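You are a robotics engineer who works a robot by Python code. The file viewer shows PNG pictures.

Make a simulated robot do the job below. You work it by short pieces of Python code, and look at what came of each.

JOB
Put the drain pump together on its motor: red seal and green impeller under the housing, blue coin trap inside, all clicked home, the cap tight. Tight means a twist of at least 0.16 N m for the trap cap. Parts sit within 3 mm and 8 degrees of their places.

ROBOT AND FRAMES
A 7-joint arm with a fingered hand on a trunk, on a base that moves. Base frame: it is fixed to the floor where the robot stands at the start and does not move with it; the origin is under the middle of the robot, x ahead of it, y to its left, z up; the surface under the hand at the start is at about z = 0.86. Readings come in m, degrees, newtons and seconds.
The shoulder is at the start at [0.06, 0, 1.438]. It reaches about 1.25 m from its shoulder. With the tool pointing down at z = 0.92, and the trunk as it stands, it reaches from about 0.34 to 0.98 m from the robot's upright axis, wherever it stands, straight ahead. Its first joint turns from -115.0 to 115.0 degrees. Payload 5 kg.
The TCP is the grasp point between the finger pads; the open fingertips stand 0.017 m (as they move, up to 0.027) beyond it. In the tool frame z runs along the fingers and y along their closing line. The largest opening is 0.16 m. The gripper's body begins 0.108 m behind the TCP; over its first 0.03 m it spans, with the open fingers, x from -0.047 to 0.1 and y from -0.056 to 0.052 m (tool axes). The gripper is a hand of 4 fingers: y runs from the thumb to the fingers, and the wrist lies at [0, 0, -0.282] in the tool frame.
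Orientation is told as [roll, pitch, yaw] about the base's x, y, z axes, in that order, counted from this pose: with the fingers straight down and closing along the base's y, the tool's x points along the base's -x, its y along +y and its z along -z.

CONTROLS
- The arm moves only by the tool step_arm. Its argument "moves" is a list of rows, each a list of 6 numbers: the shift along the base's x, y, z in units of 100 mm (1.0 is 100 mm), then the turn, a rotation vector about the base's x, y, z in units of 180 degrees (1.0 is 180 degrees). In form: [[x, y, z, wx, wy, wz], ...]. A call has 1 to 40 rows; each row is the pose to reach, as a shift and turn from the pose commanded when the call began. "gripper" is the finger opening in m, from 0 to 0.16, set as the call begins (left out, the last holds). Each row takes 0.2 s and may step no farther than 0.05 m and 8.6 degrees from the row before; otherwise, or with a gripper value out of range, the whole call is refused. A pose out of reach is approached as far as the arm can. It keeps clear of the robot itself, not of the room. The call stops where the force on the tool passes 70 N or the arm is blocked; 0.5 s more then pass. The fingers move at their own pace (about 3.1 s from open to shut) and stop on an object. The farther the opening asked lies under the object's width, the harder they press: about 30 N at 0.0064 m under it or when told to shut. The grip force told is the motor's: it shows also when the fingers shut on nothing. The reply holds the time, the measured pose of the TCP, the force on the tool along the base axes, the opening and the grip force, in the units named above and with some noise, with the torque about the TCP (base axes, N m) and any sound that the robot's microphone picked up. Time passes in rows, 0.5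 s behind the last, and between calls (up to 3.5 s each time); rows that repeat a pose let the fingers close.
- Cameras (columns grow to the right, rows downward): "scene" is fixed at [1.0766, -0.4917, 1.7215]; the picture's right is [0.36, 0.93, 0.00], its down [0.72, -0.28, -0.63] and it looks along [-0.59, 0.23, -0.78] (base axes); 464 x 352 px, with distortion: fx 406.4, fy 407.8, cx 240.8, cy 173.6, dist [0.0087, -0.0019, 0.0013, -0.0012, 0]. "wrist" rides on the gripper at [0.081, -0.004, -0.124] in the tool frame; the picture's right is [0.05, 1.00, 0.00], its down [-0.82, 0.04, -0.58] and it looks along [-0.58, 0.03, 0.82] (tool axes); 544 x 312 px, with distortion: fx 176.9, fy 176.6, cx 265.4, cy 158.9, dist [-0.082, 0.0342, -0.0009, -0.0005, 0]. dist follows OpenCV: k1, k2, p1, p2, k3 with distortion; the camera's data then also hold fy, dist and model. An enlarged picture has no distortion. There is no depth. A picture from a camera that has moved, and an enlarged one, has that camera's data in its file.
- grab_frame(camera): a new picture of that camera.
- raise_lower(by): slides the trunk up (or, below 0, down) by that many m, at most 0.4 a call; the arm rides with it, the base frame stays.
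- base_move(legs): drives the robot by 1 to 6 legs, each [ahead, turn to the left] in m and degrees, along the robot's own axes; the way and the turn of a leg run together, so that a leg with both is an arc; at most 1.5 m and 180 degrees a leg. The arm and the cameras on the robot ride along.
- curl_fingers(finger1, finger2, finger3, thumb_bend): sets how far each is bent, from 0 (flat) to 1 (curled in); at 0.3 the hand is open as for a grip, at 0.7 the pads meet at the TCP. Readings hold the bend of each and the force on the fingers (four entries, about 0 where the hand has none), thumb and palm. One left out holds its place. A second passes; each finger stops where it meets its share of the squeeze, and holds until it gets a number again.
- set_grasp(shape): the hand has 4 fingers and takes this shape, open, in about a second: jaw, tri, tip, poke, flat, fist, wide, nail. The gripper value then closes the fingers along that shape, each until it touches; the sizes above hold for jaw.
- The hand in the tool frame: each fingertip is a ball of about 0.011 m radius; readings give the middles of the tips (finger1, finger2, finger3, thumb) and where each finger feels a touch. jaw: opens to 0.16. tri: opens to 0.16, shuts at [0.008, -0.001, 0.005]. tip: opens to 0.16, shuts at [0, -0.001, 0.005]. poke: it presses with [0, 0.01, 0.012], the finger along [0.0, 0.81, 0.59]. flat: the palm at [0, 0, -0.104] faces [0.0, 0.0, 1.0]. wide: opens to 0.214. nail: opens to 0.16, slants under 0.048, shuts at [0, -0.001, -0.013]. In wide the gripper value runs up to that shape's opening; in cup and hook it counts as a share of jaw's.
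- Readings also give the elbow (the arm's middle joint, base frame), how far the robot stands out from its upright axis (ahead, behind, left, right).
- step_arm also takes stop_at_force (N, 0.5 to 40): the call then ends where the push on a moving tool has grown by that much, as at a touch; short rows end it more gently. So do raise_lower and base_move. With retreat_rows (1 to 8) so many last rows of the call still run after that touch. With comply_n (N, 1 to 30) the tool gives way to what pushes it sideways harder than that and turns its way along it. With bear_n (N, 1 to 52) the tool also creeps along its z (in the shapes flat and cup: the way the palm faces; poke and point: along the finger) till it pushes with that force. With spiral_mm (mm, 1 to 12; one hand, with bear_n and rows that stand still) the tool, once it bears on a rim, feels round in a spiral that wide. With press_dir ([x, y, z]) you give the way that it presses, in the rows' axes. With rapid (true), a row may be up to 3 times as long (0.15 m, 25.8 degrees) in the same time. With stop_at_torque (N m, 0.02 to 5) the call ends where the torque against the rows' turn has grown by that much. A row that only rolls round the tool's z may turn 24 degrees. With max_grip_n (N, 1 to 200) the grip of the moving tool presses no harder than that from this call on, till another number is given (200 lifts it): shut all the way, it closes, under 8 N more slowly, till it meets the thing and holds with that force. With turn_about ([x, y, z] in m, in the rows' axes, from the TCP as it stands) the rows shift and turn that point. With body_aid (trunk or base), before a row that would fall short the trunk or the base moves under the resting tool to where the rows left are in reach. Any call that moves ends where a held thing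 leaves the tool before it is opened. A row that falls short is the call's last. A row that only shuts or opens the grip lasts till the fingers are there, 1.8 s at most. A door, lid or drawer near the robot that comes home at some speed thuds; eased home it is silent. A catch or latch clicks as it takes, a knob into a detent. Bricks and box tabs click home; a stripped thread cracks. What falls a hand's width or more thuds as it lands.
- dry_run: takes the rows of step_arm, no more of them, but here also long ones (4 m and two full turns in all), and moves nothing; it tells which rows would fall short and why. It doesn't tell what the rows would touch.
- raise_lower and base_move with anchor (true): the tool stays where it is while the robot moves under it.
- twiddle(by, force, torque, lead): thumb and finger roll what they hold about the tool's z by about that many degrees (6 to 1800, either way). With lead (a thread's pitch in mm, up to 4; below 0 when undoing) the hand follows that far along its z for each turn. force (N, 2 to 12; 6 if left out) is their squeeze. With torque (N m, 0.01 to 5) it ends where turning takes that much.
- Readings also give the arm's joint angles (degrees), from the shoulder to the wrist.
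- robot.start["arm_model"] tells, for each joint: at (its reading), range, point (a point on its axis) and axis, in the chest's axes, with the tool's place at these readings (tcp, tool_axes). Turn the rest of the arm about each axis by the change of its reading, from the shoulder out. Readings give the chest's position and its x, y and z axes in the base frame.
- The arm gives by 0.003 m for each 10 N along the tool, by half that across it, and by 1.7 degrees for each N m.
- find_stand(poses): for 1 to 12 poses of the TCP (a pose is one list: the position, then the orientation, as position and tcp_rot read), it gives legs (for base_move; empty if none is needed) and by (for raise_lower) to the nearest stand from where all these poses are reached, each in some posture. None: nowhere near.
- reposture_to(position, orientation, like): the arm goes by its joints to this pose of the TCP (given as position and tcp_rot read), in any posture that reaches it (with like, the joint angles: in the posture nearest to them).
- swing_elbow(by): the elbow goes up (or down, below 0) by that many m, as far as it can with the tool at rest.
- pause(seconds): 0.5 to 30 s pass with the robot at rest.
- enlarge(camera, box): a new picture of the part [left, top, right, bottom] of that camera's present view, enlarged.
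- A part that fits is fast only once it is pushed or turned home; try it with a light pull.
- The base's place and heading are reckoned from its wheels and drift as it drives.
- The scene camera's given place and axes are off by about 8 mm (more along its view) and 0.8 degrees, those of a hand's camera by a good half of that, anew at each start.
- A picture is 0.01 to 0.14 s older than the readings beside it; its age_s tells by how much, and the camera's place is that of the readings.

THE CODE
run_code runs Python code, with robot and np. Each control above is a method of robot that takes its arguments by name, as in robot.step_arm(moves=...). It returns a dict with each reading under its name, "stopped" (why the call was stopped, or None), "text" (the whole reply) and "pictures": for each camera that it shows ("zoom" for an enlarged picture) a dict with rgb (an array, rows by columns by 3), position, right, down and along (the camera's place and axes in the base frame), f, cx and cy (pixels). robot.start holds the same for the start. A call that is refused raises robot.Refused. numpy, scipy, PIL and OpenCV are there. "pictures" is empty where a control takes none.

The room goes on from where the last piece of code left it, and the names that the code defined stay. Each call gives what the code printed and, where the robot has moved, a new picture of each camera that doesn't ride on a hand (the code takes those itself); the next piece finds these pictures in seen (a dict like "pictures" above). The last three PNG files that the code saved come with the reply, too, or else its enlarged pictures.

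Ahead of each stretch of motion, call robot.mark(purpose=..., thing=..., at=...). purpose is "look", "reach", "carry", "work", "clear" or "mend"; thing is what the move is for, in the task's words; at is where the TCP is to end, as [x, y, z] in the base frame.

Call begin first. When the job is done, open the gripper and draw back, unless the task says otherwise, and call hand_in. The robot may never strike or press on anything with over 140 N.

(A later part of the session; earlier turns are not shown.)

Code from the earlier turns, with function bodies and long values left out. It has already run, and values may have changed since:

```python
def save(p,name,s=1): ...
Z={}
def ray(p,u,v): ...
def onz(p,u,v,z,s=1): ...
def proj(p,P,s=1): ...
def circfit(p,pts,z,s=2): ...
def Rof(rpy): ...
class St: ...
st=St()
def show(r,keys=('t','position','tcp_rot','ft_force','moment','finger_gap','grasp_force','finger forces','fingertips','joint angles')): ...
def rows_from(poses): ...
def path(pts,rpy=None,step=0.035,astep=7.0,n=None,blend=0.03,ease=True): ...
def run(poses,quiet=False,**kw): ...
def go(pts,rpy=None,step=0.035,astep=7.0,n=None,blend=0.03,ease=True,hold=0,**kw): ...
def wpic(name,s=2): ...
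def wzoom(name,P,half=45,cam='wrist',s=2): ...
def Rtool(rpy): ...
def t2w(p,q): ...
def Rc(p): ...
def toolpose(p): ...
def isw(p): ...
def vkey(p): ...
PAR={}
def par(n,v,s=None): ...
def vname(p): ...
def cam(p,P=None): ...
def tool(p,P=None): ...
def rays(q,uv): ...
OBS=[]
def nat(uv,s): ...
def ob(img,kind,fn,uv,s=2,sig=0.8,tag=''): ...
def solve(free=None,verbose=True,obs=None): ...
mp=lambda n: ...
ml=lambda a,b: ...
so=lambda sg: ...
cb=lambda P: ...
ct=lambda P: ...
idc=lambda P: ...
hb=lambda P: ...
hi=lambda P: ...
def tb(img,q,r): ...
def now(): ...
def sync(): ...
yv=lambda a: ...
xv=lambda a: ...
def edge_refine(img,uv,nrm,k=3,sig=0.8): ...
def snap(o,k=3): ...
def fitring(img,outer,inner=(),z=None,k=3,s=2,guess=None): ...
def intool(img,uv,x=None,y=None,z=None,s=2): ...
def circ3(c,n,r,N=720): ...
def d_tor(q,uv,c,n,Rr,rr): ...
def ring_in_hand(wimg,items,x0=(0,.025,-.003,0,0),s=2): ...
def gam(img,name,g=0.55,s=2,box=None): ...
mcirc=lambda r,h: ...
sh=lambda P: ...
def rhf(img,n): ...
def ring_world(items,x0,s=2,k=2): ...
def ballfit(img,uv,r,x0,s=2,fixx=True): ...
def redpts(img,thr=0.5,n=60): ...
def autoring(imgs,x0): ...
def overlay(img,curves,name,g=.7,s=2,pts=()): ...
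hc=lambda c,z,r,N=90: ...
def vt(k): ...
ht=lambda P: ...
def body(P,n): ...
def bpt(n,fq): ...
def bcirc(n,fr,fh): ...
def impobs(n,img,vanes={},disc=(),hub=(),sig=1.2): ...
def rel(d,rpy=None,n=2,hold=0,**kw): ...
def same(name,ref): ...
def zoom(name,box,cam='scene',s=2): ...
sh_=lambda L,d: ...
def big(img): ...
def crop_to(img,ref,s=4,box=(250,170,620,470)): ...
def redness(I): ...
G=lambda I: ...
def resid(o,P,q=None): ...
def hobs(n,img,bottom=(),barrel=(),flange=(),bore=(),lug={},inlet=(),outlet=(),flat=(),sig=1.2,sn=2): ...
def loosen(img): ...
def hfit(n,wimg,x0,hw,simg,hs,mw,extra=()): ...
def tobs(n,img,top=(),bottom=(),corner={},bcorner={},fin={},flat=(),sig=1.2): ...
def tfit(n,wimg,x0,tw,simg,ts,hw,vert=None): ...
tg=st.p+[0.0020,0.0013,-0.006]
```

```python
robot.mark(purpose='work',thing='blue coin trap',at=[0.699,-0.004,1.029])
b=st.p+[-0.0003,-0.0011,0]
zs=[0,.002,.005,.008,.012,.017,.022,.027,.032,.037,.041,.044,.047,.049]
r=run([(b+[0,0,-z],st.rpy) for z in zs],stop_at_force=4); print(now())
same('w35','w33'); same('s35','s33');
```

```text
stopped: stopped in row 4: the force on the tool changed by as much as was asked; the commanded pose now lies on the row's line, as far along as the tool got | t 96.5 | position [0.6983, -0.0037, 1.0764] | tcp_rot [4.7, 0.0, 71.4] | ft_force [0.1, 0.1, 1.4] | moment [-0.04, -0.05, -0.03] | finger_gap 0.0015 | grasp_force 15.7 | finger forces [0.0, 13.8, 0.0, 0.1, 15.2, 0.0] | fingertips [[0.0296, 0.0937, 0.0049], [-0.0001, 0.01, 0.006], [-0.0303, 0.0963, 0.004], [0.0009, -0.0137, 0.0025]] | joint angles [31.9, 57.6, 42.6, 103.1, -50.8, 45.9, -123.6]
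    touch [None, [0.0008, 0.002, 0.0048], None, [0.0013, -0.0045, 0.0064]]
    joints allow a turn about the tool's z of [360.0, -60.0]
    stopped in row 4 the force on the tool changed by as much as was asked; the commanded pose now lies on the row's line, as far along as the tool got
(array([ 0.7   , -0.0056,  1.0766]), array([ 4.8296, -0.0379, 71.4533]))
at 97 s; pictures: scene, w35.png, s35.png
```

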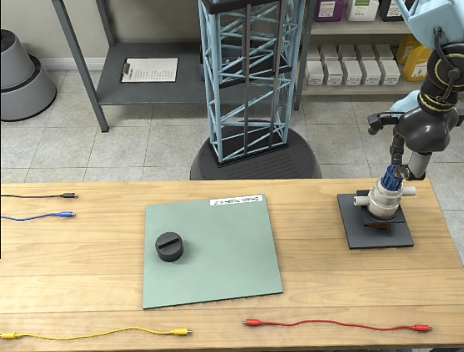

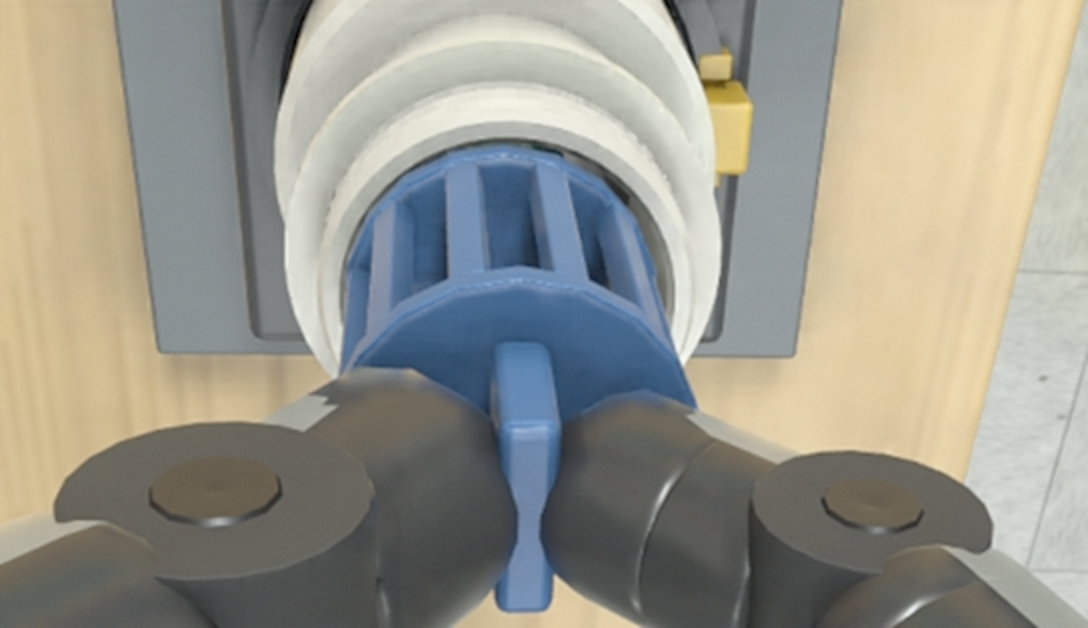

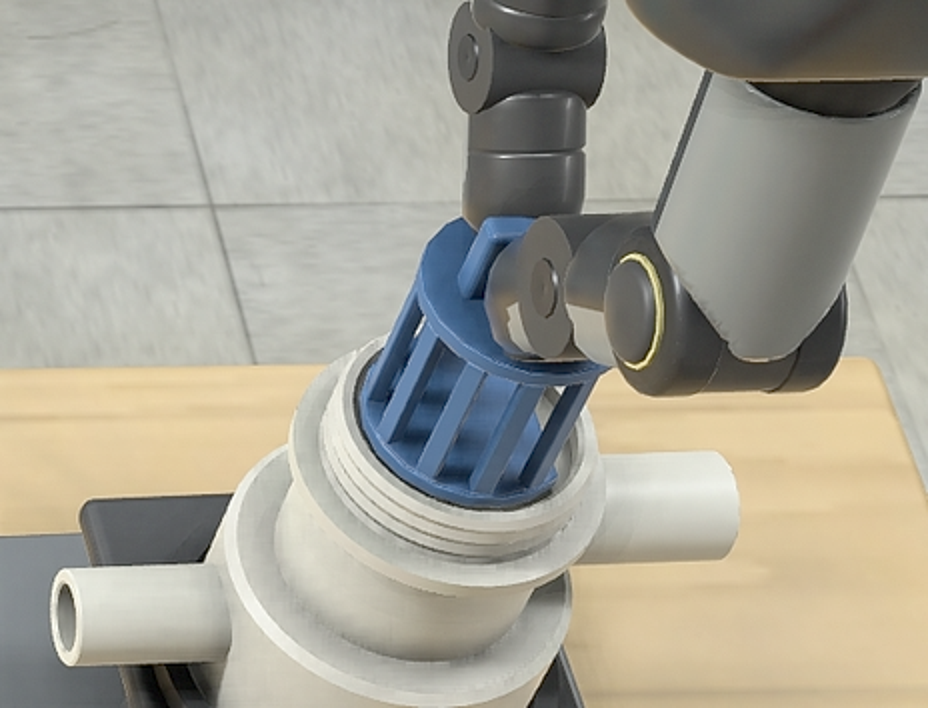

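```python
tfit('T35','w35',[.70,0,1.0135,0,0,np.radians(72)],
 dict(bottom=[(445,155),(555,155),(395,183),(605,185),(360,228),(640,230)],top=[(455,291),(585,294),(400,319),(640,324)],fin={-1:(529,425),1:(524,604)}),
 's35',dict(bottom=[(360,412),(380,457),(425,490),(485,505),(535,495)],top=[(417,278),(438,236),(433,321),(488,359),(548,375)],fin={-1:(494,226)}),
 dict(bore=[(500,138),(425,156),(585,158),(365,213),(650,226),(676,300)],flange=[(500,39),(385,75),(311,168),(284,245),(610,75),(693,163),(721,245)],barrel=[(275,158),(297,55),(683,52)],lug={(1,1):(748,95),(-1,1):(747,174)}),
 {0:(500,147),.0413:(520,280)})
```

```text
T35 [ 0.7006 -0.002   1.0144 -0.0053 -0.0056  1.2602] +- [ 0.3  0.4  0.6  6.8  6.5 16.3]
v25 [-0.001   0.0006 -0.0001  0.0003 -0.0003 -0.0002] +- [0.2 0.3 0.7 1.9 1.9 2. ]
  big w35 c3 bore [ 2.   2.2  1.   3.2 -0.   4.6]
bottom offset [ 0.0007 -0.001   0.0844] top [ 0.0004 -0.0007  0.1444] axis [-0.0056  0.0053  1.    ] yaw 72.20470472104432 tcp [ 0.699  -0.0051  1.0765]
at 97 s; pictures: none, as the robot has not moved
```

```python
b=st.p+[-0.0006,0.0006,0]
zs=[-0.0005,-0.0005,.002,.005,.008,.012,.017,.022,.027,.032,.037,.041,.044,.047,.049]
r=run([(b+[0,0,-z],st.rpy) for z in zs],stop_at_force=4); print(now())
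same('w36','w33'); same('s36','s33');
```

```text
stopped: stopped in row 4: the force on the tool changed by as much as was asked; the commanded pose now lies on the row's line, as far along as the tool got | t 97.9 | position [0.7, -0.0037, 1.0748] | tcp_rot [4.7, 0.0, 71.5] | ft_force [-0.3, 0.1, -0.6] | moment [-0.01, 0.01, 0.03] | finger_gap 0.0015 | grasp_force 15.4 | finger forces [0.0, 13.6, 0.0, 0.0, 14.1, 0.1] | fingertips [[0.0296, 0.0937, 0.0049], [-0.0001, 0.01, 0.006], [-0.0303, 0.0963, 0.004], [0.0, -0.0138, 0.0042]] | joint angles [31.8, 57.7, 42.6, 103.1, -50.7, 45.8, -123.5]
    touch [None, [0.0003, 0.0019, 0.0055], None, [0.0002, -0.0041, 0.0049]]
    joints allow a turn about the tool's z of [360.0, -60.0]
    stopped in row 4 the force on the tool changed by as much as was asked; the commanded pose now lies on the row's line, as far along as the tool got
(array([ 0.6993, -0.0048,  1.0759]), array([ 4.8104, -0.0771, 71.4513]))
at 98 s; pictures: scene, w36.png, s36.png
```

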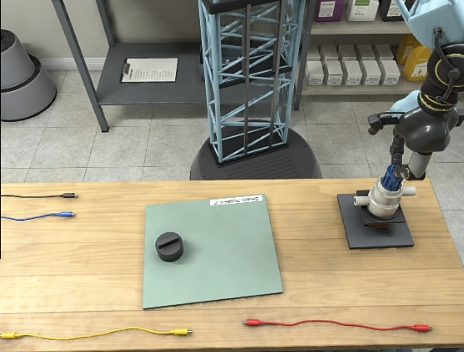

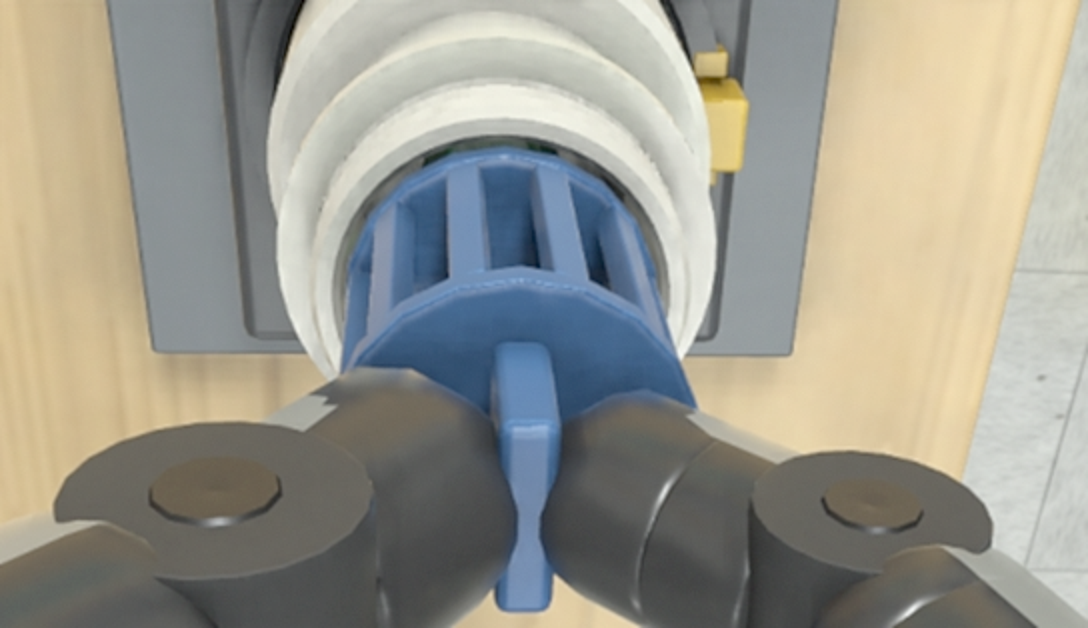

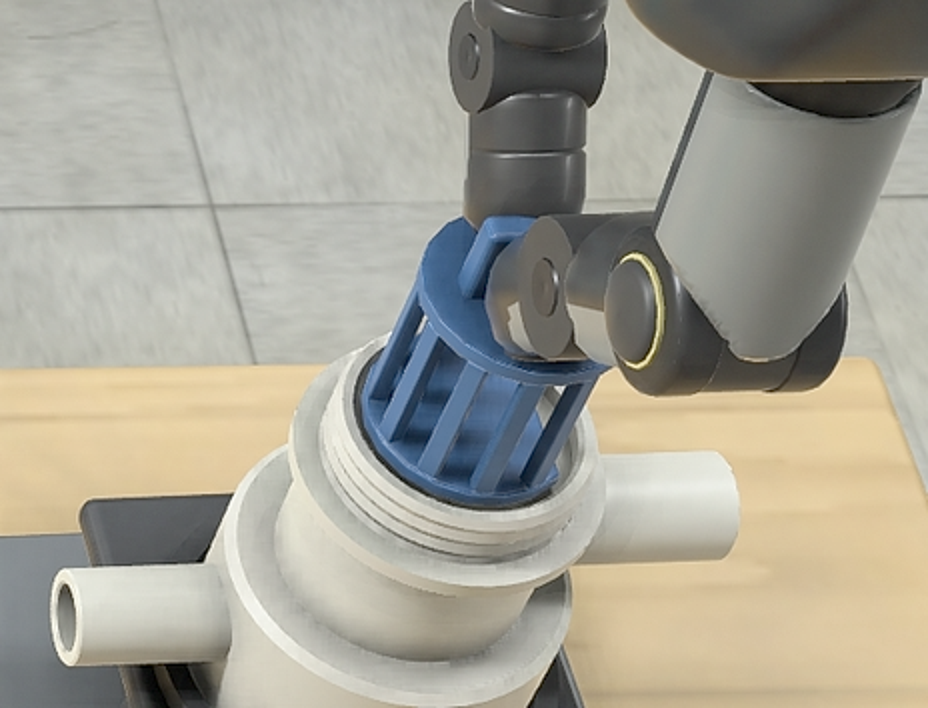

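```python
tfit('T36','w36',[.70,0,1.0135,0,0,np.radians(72)],
 dict(bottom=[(445,156),(555,156),(395,184),(605,186),(360,229),(640,231)],top=[(455,291),(585,294),(400,319),(640,324)],fin={-1:(529,425),1:(524,604)}),
 's36',dict(bottom=[(361,411),(381,456),(426,489),(486,504),(536,494)],top=[(418,278),(439,236),(434,321),(489,359),(549,375)],fin={-1:(495,225)}),
 dict(bore=[(495,135),(420,153),(580,155),(358,210),(645,223),(670,300),(335,290)],flange=[(495,36),(380,72),(304,165),(277,243),(605,72),(688,160),(716,243)],barrel=[(268,155),(290,52),(678,50)],lug={(1,1):(744,92),(-1,1):(742,170)}),
 {0:(500,148),.0413:(520,280)})
```

```text
T36 [ 0.6999 -0.0008  1.0132 -0.0025 -0.0053  1.2607] +- [ 0.3  0.4  0.6  6.8  6.5 16.4]
v26 [-0.0011  0.0006 -0.0003  0.0004 -0.     -0.0003] +- [0.2 0.3 0.7 1.9 1.9 2. ]
  big w36 c3 flange [ 0.1 -1.4 -3.8  0.2 -2.4 -3.1  1.4]
  big w36 c3 bore [1.7 1.8 2.4 2.4 0.6 5.2 2.1]
bottom offset [0.     0.0002 0.0832] top [-0.0003  0.0003  0.1432] axis [-0.0053  0.0025  1.    ] yaw 72.23076515347681 tcp [ 0.6982 -0.0042  1.0756]
at 98 s; pictures: none, as the robot has not moved
```

```python
r=run([(st.p.copy(),st.rpy)]*15,bear_n=4,press_dir=[0,0,-1]); print(now())
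same('w37','w33'); same('s37','s33');
```

```text
stopped: None | t 101.2 | position [0.6991, -0.0036, 1.0578] | tcp_rot [4.7, 0.0, 71.6] | ft_force [-0.3, 0.0, -0.3] | moment [-0.03, -0.01, 0.0] | finger_gap 0.0015 | grasp_force 15.2 | finger forces [0.0, 13.7, 0.1, 0.0, 14.1, 0.0] | fingertips [[0.0296, 0.0937, 0.0049], [-0.0001, 0.01, 0.006], [-0.0303, 0.0963, 0.004], [0.0, -0.0138, 0.0042]] | joint angles [31.1, 59.1, 41.3, 102.8, -51.8, 44.5, -123.0]
    mean force [0.05, -0.04, -0.37]
    touch [None, [-0.0003, 0.0014, 0.0049], None, [0.0002, -0.0037, 0.0048]]
    joints allow a turn about the tool's z of [360.0, -60.0]
(array([ 0.6986, -0.0043,  1.0557]), array([ 4.8295, -0.0669, 71.4093]))
at 101 s; pictures: scene, w37.png, s37.png
```

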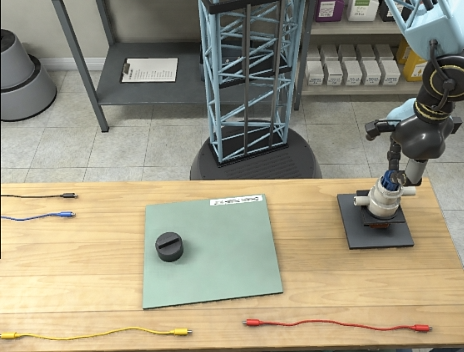

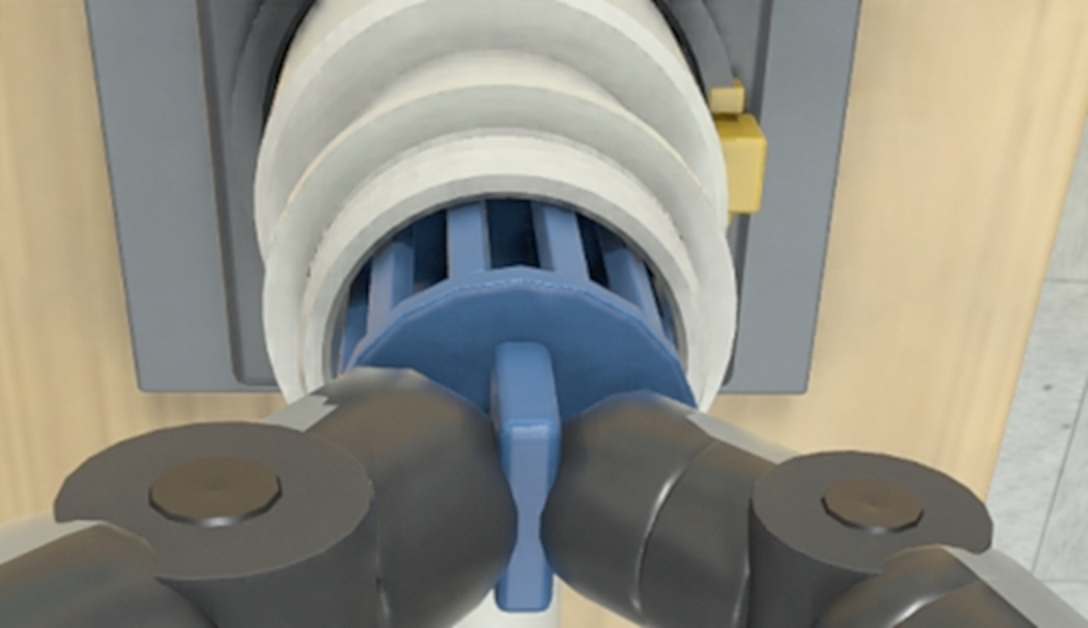

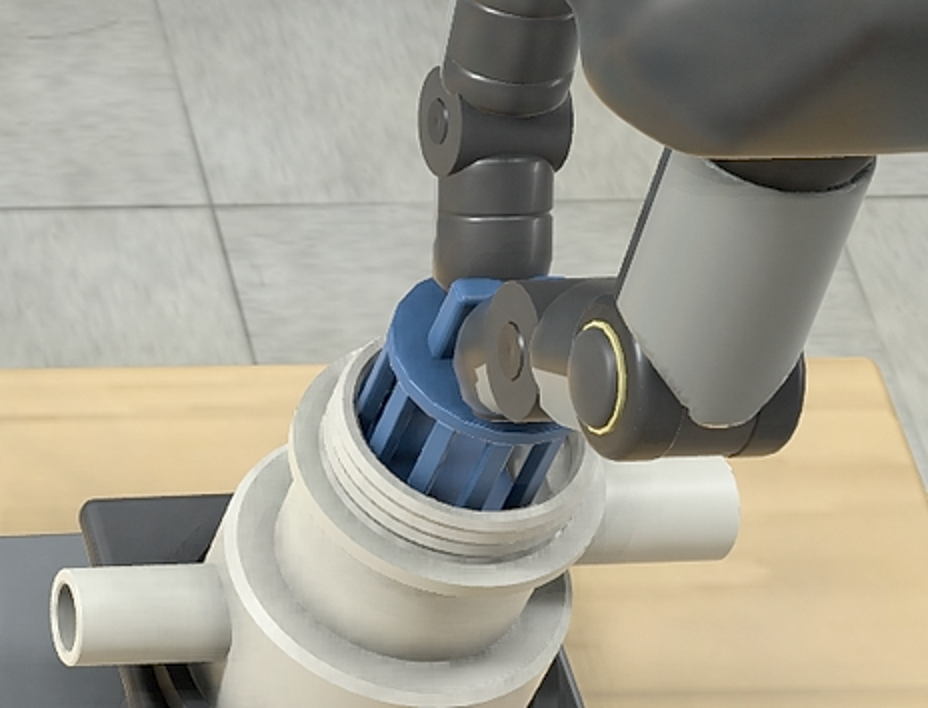

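```python
b=st.p.copy()
r=run([(b+[0,0,-z],st.rpy) for z in (.004,.009,.014,.019,.023,.026,.028,.030)],stop_at_force=10); print(now())
same('w38','w33'); same('s38','s33');
```

```text
stopped: None | t 103.1 | position [0.6993, -0.0024, 1.0291] | tcp_rot [4.6, 0.0, 71.3] | ft_force [-0.7, -1.8, 9.5] | moment [-0.01, 0.01, -0.01] | finger_gap 0.0016 | grasp_force 14.6 | finger forces [0.0, 15.2, 0.1, 0.0, 18.9, 0.0] | fingertips [[0.0296, 0.0937, 0.0049], [-0.0001, 0.01, 0.006], [-0.0303, 0.0963, 0.004], [0.0002, -0.0132, 0.0031]] | joint angles [29.8, 61.2, 39.5, 102.0, -53.2, 42.7, -122.1]
    touch [None, [0.0007, 0.0027, 0.0055], None, [0.0001, -0.0064, 0.0083]]
    joints allow a turn about the tool's z of [360.0, -60.0]
(array([ 0.699 , -0.0037,  1.0287]), array([ 4.7495, -0.1495, 71.4025]))
at 103 s; pictures: scene, w38.png, s38.png
```

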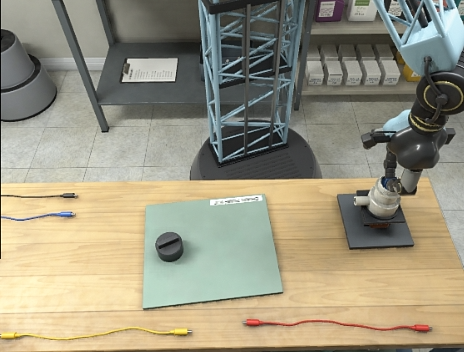

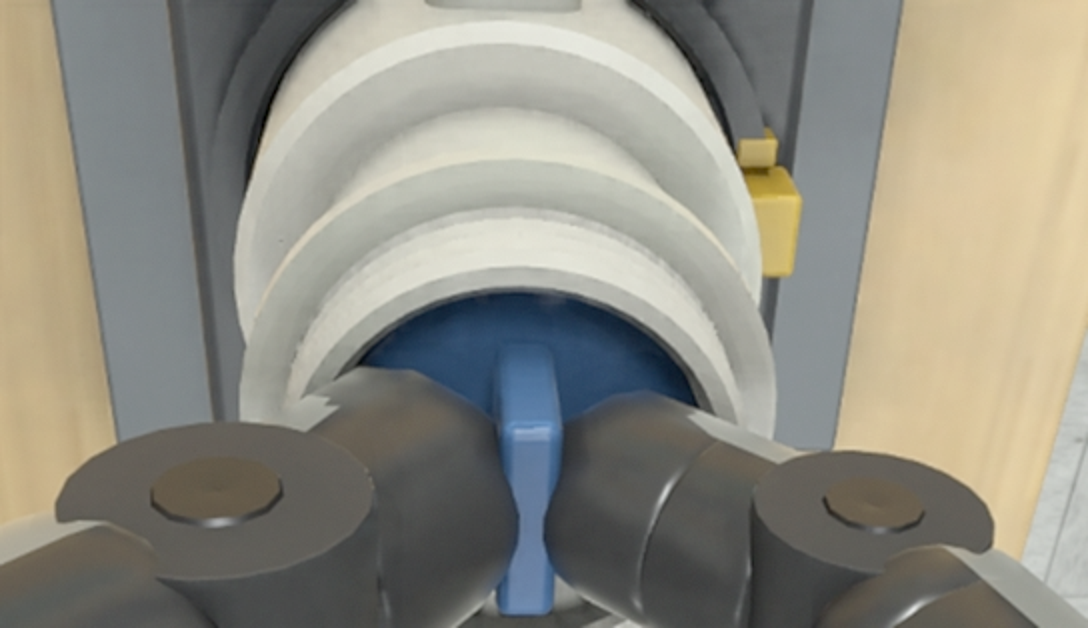

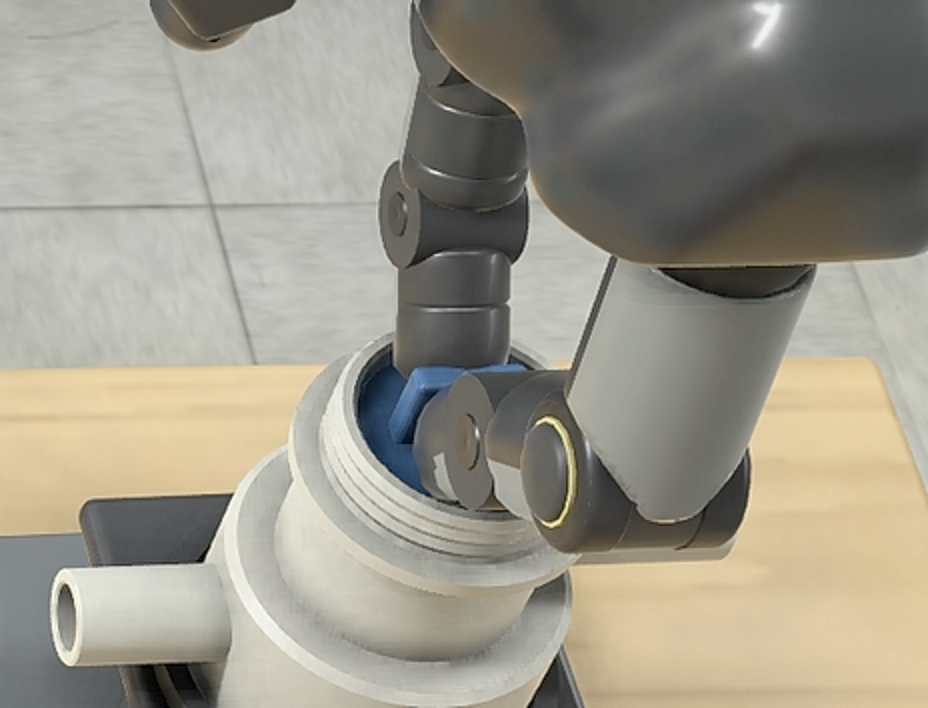

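```python
r=run([(st.p.copy(),st.rpy)]*6,bear_n=20,press_dir=[0,0,-1]); print(now())
same('w39','w33'); same('s39','s33');
```

```text
stopped: None | t 104.5 | position [0.6983, -0.0022, 1.0293] | tcp_rot [4.2, -0.1, 71.5] | ft_force [0.9, -0.7, 20.5] | moment [-0.04, -0.14, -0.01] | finger_gap 0.0024 | grasp_force 14.8 | finger forces [0.0, 17.7, 0.1, 0.0, 26.2, 0.1] | fingertips [[0.0296, 0.0937, 0.0049], [-0.0001, 0.01, 0.006], [-0.0303, 0.0963, 0.004], [0.0002, -0.0132, 0.0031]] | joint angles [29.7, 61.1, 39.2, 102.1, -53.6, 42.2, -121.8]
    mean force [0.17, -0.98, 17.17]
    touch [None, [0.0002, 0.0032, 0.0054], None, [0.0012, -0.0083, 0.0101]]
    joints allow a turn about the tool's z of [360.0, -60.0]
(array([ 0.6987, -0.0043,  1.0297]), array([ 4.4273, -0.0706, 71.4531]))
at 105 s; pictures: scene, w39.png, s39.png
```

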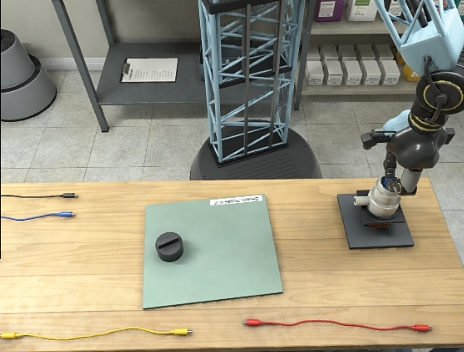

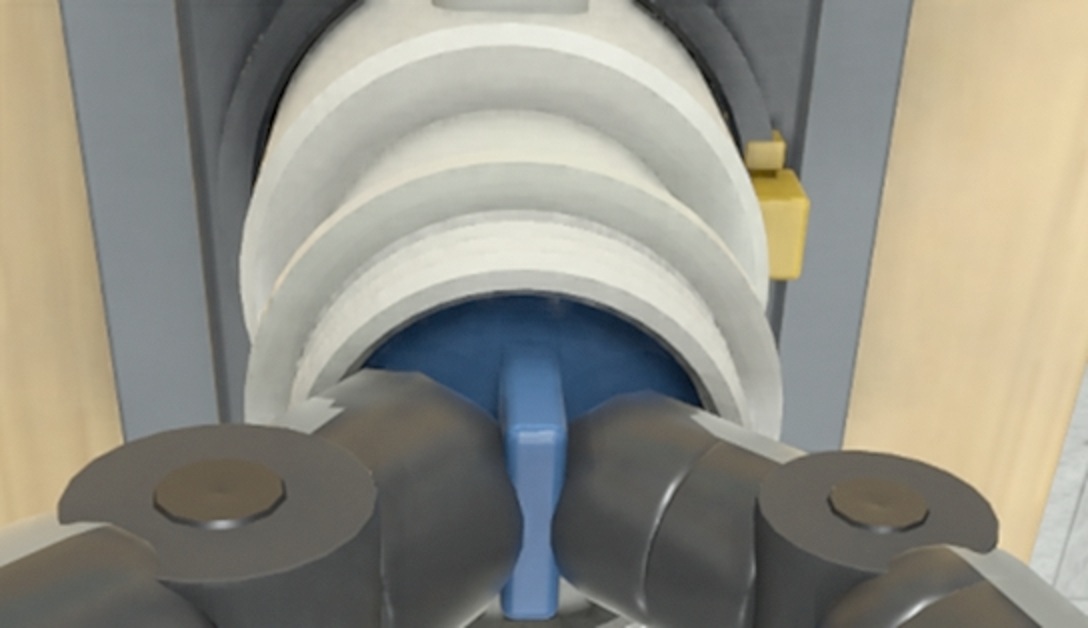

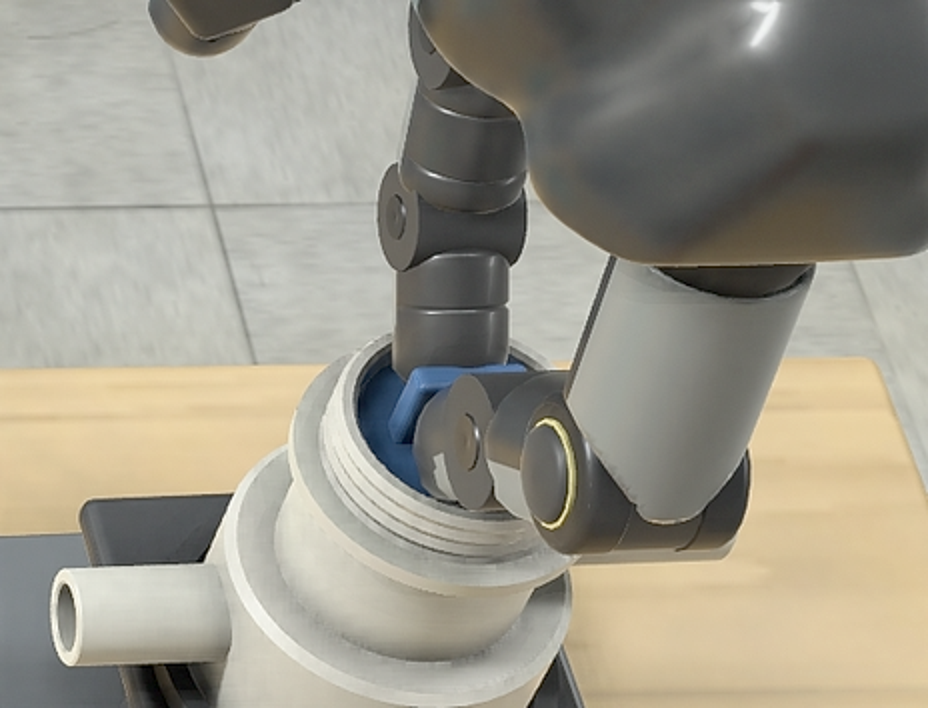

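```python
n0=len(OBS); par('T39',[.6999,-.001,.967,0,0,np.radians(72)],[.0007,.0007,.02,.015,.015,.05])
tobs('T39','w39',fin={-1:(535,431),1:(531,611)},sig=1.5); tobs('T39','s39',fin={-1:(423,378),1:(518,370)},sig=1)
N=hobs('H1','w39',bore=[(525,291),(440,310),(620,312),(380,353),(680,365)],flange=[(520,162),(390,192),(290,275),(246,400),(650,197),(740,280),(780,400)],barrel=[(510,23),(380,57),(285,140),(240,270),(650,62),(735,150)],lug={(1,1):(803,197),(-1,1):(799,276)},sig=1.5)
v=loosen('w39'); solve(free=['T39',v],obs=OBS[n0:],verbose=False)
for o in N:
    if o['kind']!='pt': snap(o,1.5)
solve(free=['T39',v],obs=OBS[n0:]); print(PAR['T39'][:3]-PAR['H1'][:3],tool(Z['w39'])[0])
# floor of the bore, from the earlier look into the empty housing
n0=len(OBS); par('fl',[.037,.011],[.01,.003])
ob('w24b','c3',bcirc('H0',lambda P:P['fl'][1],lambda P:P['fl'][0]),[(444,130),(480,220),(550,252),(620,226),(660,130)],sig=1.5)
ob('w24b','c3',bcirc('H0',lambda P:P['hb'][4],lambda P:P['fl'][0]),[(352,185),(380,255),(440,312),(500,333),(543,338)],sig=2.5)
ob('housing','c3',bcirc('H0',lambda P:P['hb'][4],lambda P:P['fl'][0]),[(358,290),(390,264),(430,255),(470,263)],sig=1.2)
ob('housing','c3',bcirc('H0',lambda P:P['fl'][1],lambda P:P['fl'][0]),[(408,306),(432,298)],sig=1.2)
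solve(free=['fl'],obs=OBS[n0:])
```

```text
T39 [ 0.6997 -0.0012  0.9688  0.0064 -0.0064  1.2749] +- [ 0.6  0.6  0.8 10.3  9.7 23.1]
v27 [-0.     -0.0002 -0.0006  0.     -0.     -0.0001] +- [0.1 0.2 0.6 1.8 1.9 2. ]
[-0.0003 -0.0003  0.0388] [ 0.6987 -0.0045  1.0291]
fl [0.0374 0.0109] +- [0.3 0.2]
at 105 s; pictures: none, as the robot has not moved
```

```python
robot.mark(purpose='mend',thing='blue coin trap',at=[0.699,-0.004,1.031])
b=st.p.copy(); rp=st.rpy.copy(); rp[0]=4.7; st.rpy=rp.copy()
sh1=0.0004*yv(72)
r=run([(b+[0,0,.003],rp),(b+[0,0,.005],rp),(b+sh1*.5+[0,0,.0065],rp-[2.4,0,0]),(b+sh1+[0,0,.0075],rp-[4.7,0,0])],gripper=0.011); print(now())
same('w40','w33'); same('s40','s33');
```

```text
stopped: None | t 105.8 | position [0.6965, -0.0025, 1.0302] | tcp_rot [0.5, 0.1, 71.3] | ft_force [-0.4, 0.5, 1.7] | moment [0.01, 0.04, 0.02] | finger_gap 0.0123 | grasp_force 0.0 | finger forces [0.0, 1.1, 0.0, 0.1, 2.5, 0.0] | fingertips [[0.0296, 0.0937, 0.0049], [0.0002, 0.0128, 0.0049], [-0.0303, 0.0963, 0.004], [0.0004, -0.0166, 0.0018]] | joint angles [28.0, 58.7, 36.7, 105.3, -57.2, 37.3, -116.9]
    touch [None, [0.0041, 0.0183, 0.0151], None, [0.0065, -0.0198, 0.0145]]
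    joints allow a turn about the tool's z of [360.0, -60.0]
(array([ 0.6957, -0.0037,  1.0283]), array([ 0.6683,  0.0514, 71.3964]))
at 106 s; pictures: scene, w40.png, s40.png
```

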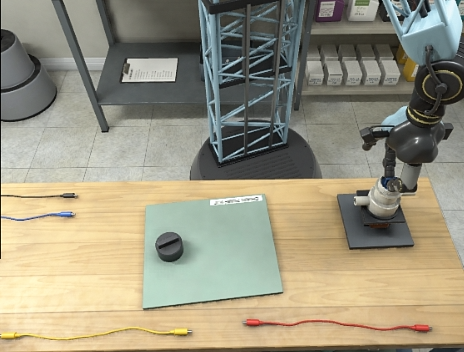

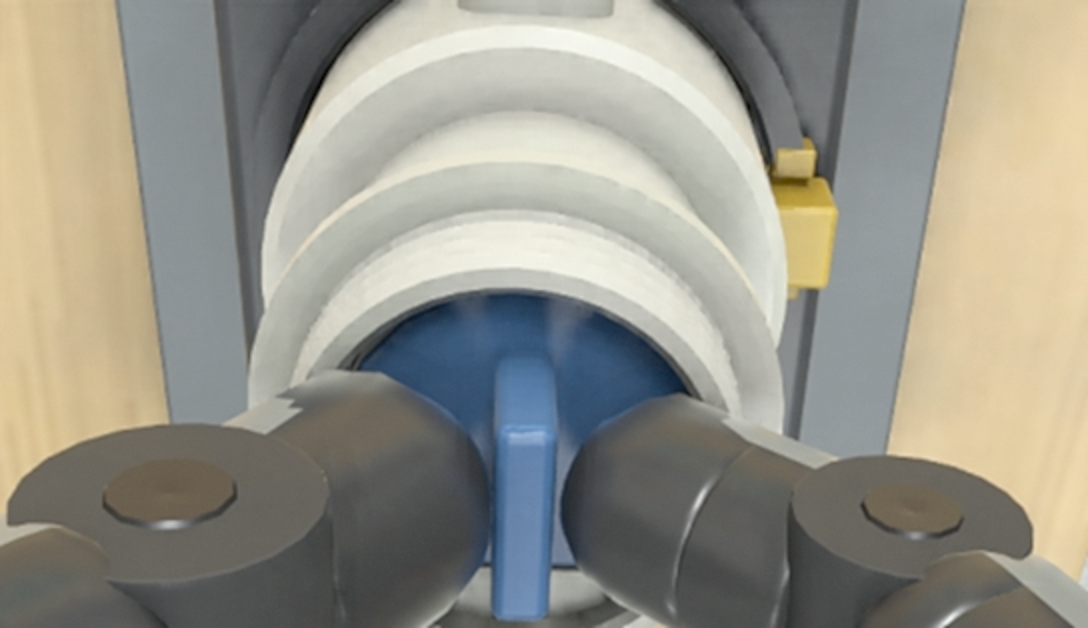

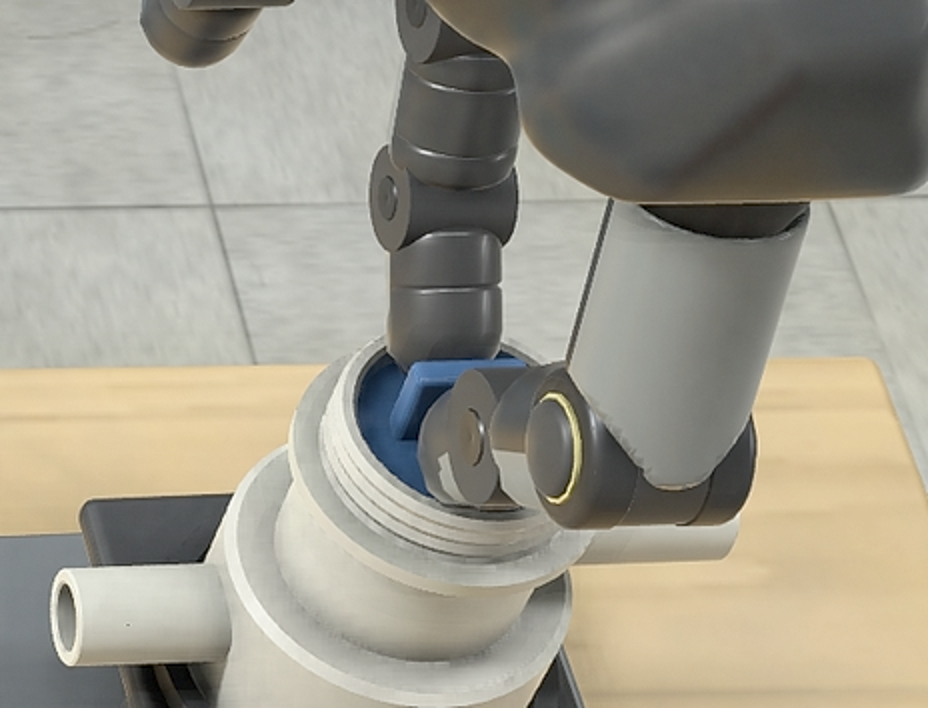

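```python
robot.mark(purpose='work',thing='blue coin trap',at=[0.698,-0.004,1.042])
r=rel([0.001,0,0.018],n=3); print(now())
r=run([(st.p.copy(),st.rpy)],gripper=0.0,max_grip_n=20); print(now())
same('w41','w33'); same('s41','s33');
```

```text
stopped: None | t 106.9 | position [0.6971, -0.0028, 1.0466] | tcp_rot [0.5, 0.1, 71.3] | ft_force [0.1, -0.4, 0.5] | moment [0.0, 0.03, -0.03] | finger_gap 0.0104 | grasp_force 0.1 | finger forces [0.1, 0.0, 0.0, 0.0, 0.0, 0.0] | fingertips [[0.0293, 0.1249, -0.014], [-0.0004, 0.0147, 0.006], [-0.0302, 0.1238, -0.014], [-0.0001, -0.0166, 0.0033]] | joint angles [28.8, 57.3, 37.8, 105.7, -56.0, 38.5, -117.9]
    joints allow a turn about the tool's z of [360.0, -60.0]
(array([ 0.698 , -0.0035,  1.0468]), array([ 0.5223,  0.0553, 71.4306]))
stopped: None | t 108.0 | position [0.6971, -0.0026, 1.0464] | tcp_rot [0.5, 0.1, 71.3] | ft_force [0.3, 0.5, 0.9] | moment [0.02, 0.01, -0.04] | finger_gap 0.0 | grasp_force 20.2 | finger forces [0.0, 0.0, 0.0, 0.1, 0.1, 0.0] | fingertips [[0.0293, 0.1249, -0.014], [0.0002, 0.007, 0.006], [-0.0298, 0.1218, -0.0134], [-0.0004, -0.0105, 0.0044]] | joint angles [28.7, 57.4, 37.8, 105.7, -56.0, 38.5, -117.9]
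    mean force [-0.04, 0.02, -0.13]
    joints allow a turn about the tool's z of [360.0, -60.0]
(array([ 0.6981, -0.0033,  1.0467]), array([ 0.5298,  0.0439, 71.4351]))
at 108 s; pictures: scene, w41.png, s41.png
```

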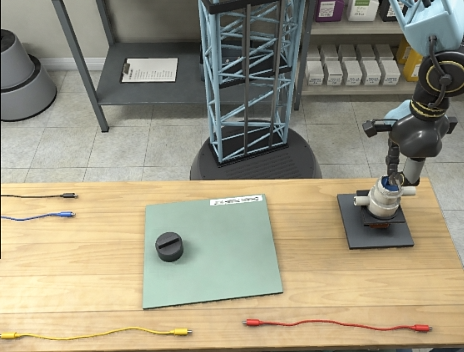

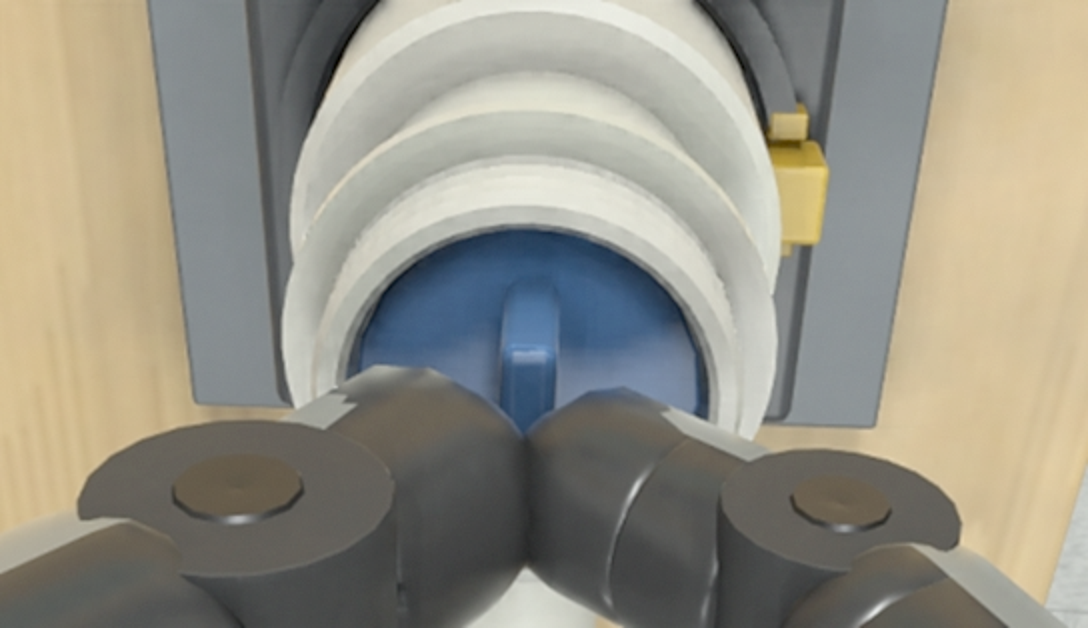

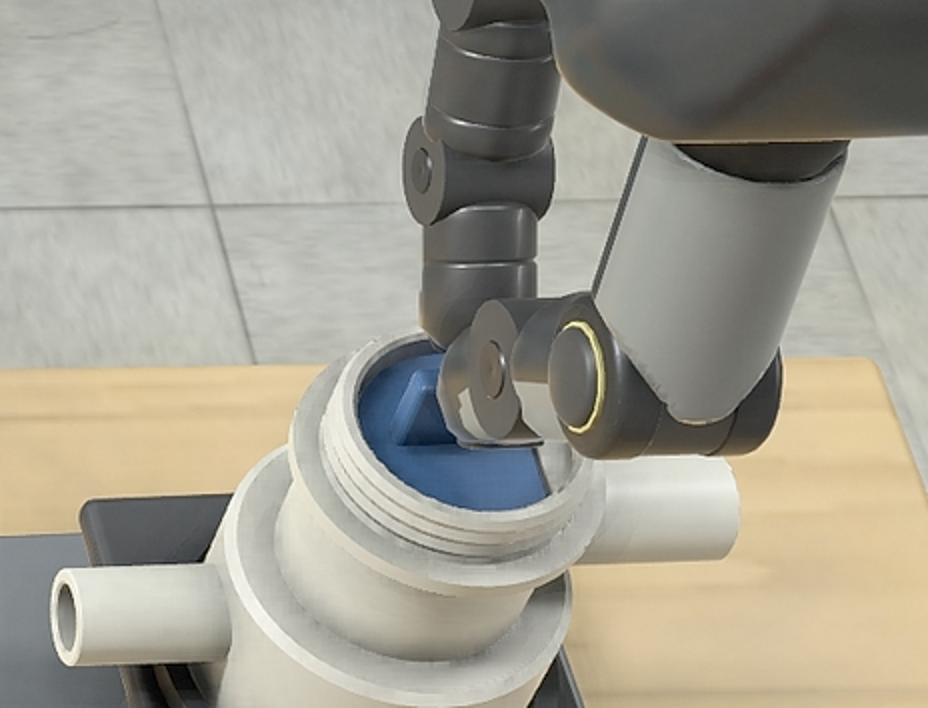

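```python
r=run([(st.p+[0,0,-0.002],st.rpy)]*9,bear_n=22,press_dir=[0,0,-1]); print(now())
same('w42','w33'); same('s42','s33');
```

```text
stopped: None | t 109.9 | position [0.6982, -0.003, 1.0406] | tcp_rot [0.4, 0.1, 71.3] | ft_force [-3.7, -0.8, 22.3] | moment [-0.01, 0.04, 0.01] | finger_gap 0.0 | grasp_force 5.3 | finger forces [0.0, 19.5, 0.0, 0.1, 12.4, 0.0] | fingertips [[0.0301, 0.1141, -0.0061], [0.0001, 0.0067, 0.0043], [-0.0305, 0.1144, -0.0077], [-0.0005, -0.01, 0.0028]] | joint angles [28.3, 57.9, 37.2, 105.3, -56.4, 38.0, -117.7]
    mean force [-3.08, -1.24, 19.78]
    touch [None, [0.0006, 0.0009, 0.0101], None, [0.0004, -0.004, 0.0102]]
    joints allow a turn about the tool's z of [360.0, -60.0]
(array([ 0.6981, -0.004 ,  1.04  ]), array([ 0.4048,  0.0784, 71.4082]))
at 110 s; pictures: scene, w42.png, s42.png
```

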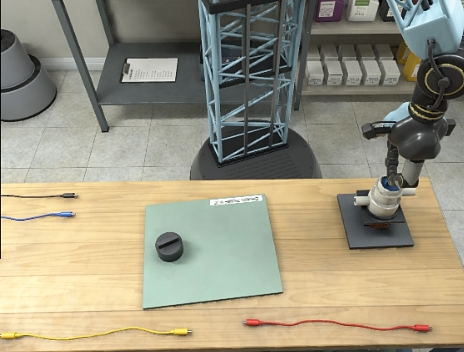

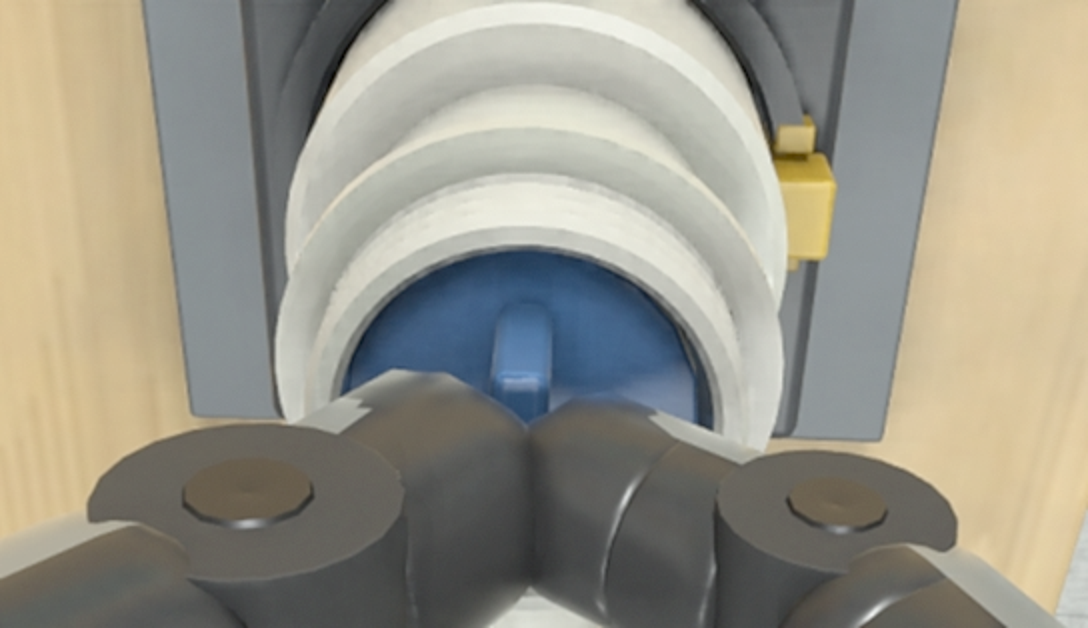

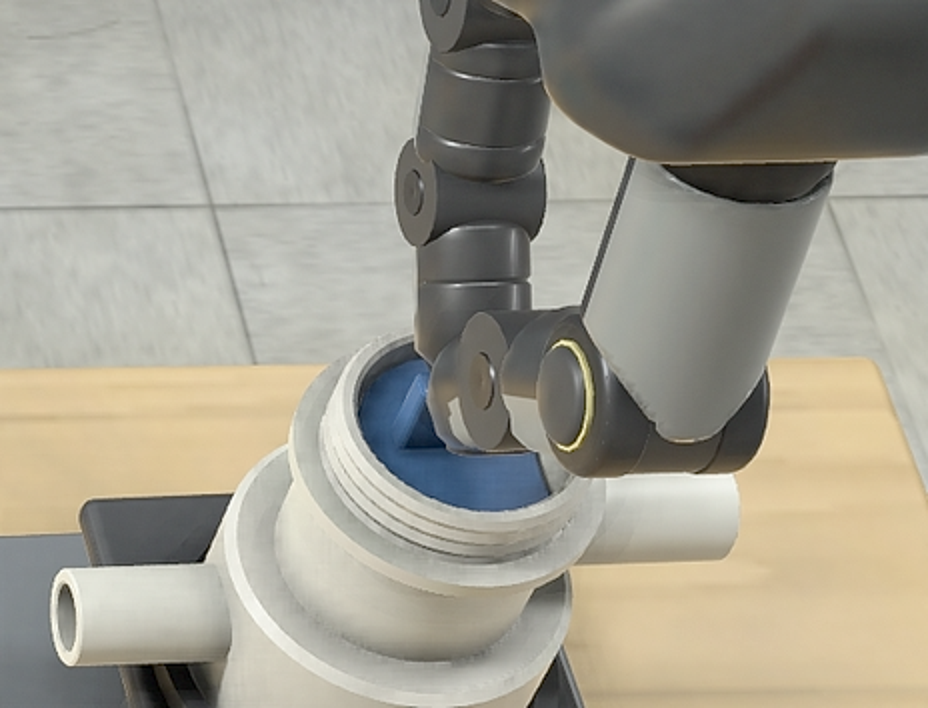

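```python
gam('s41','a.png',.6,6,(950,950,1900,1650)); gam('s42','b.png',.6,6,(950,950,1900,1650)); gam('w41','c.png',.6,4,(600,300,1550,950))
print(st.last['text'])
```

```text
t: 109.9
position: [0.6982, -0.003, 1.0406]
tcp_rot: [0.4, 0.1, 71.3]
ft_force: [-3.7, -0.8, 22.3]
mean force: [-3.08, -1.24, 19.78]
moment: [-0.01, 0.04, 0.01]
finger_gap: 0.0
grasp_force: 5.3
shape: tip
bend: [0.1, 0.72, 0.1, 0.71]
finger forces: [0.0, 19.5, 0.0, 0.1, 12.4, 0.0]
fingertips: [[0.0301, 0.1141, -0.0061], [0.0001, 0.0067, 0.0043], [-0.0305, 0.1144, -0.0077], [-0.0005, -0.01, 0.0028]]
touch: [-, [0.0006, 0.0009, 0.0101], -, [0.0004, -0.004, 0.0102]]
joint angles: [28.3, 57.9, 37.2, 105.3, -56.4, 38.0, -117.7]
elbow: [0.4599, -0.1836, 1.6707]
joints allow a turn about the tool's z of: [360.0, -60.0]
trunk travel left (down, up): [-0.791, 0.199]
robot x, y, heading: [-0.0004, 0.001, 0.3]
stands out: [0.769, 0.31, 0.35, 0.35]
chest position: [-0.0016, -0.0002, 1.4369]
chest axes: [[1.0, 0.0, 0.0013], [0.0, 1.0, 0.0001], [-0.0013, -0.0001, 1.0]]
at 110 s; pictures: a.png, b.png, c.png
```

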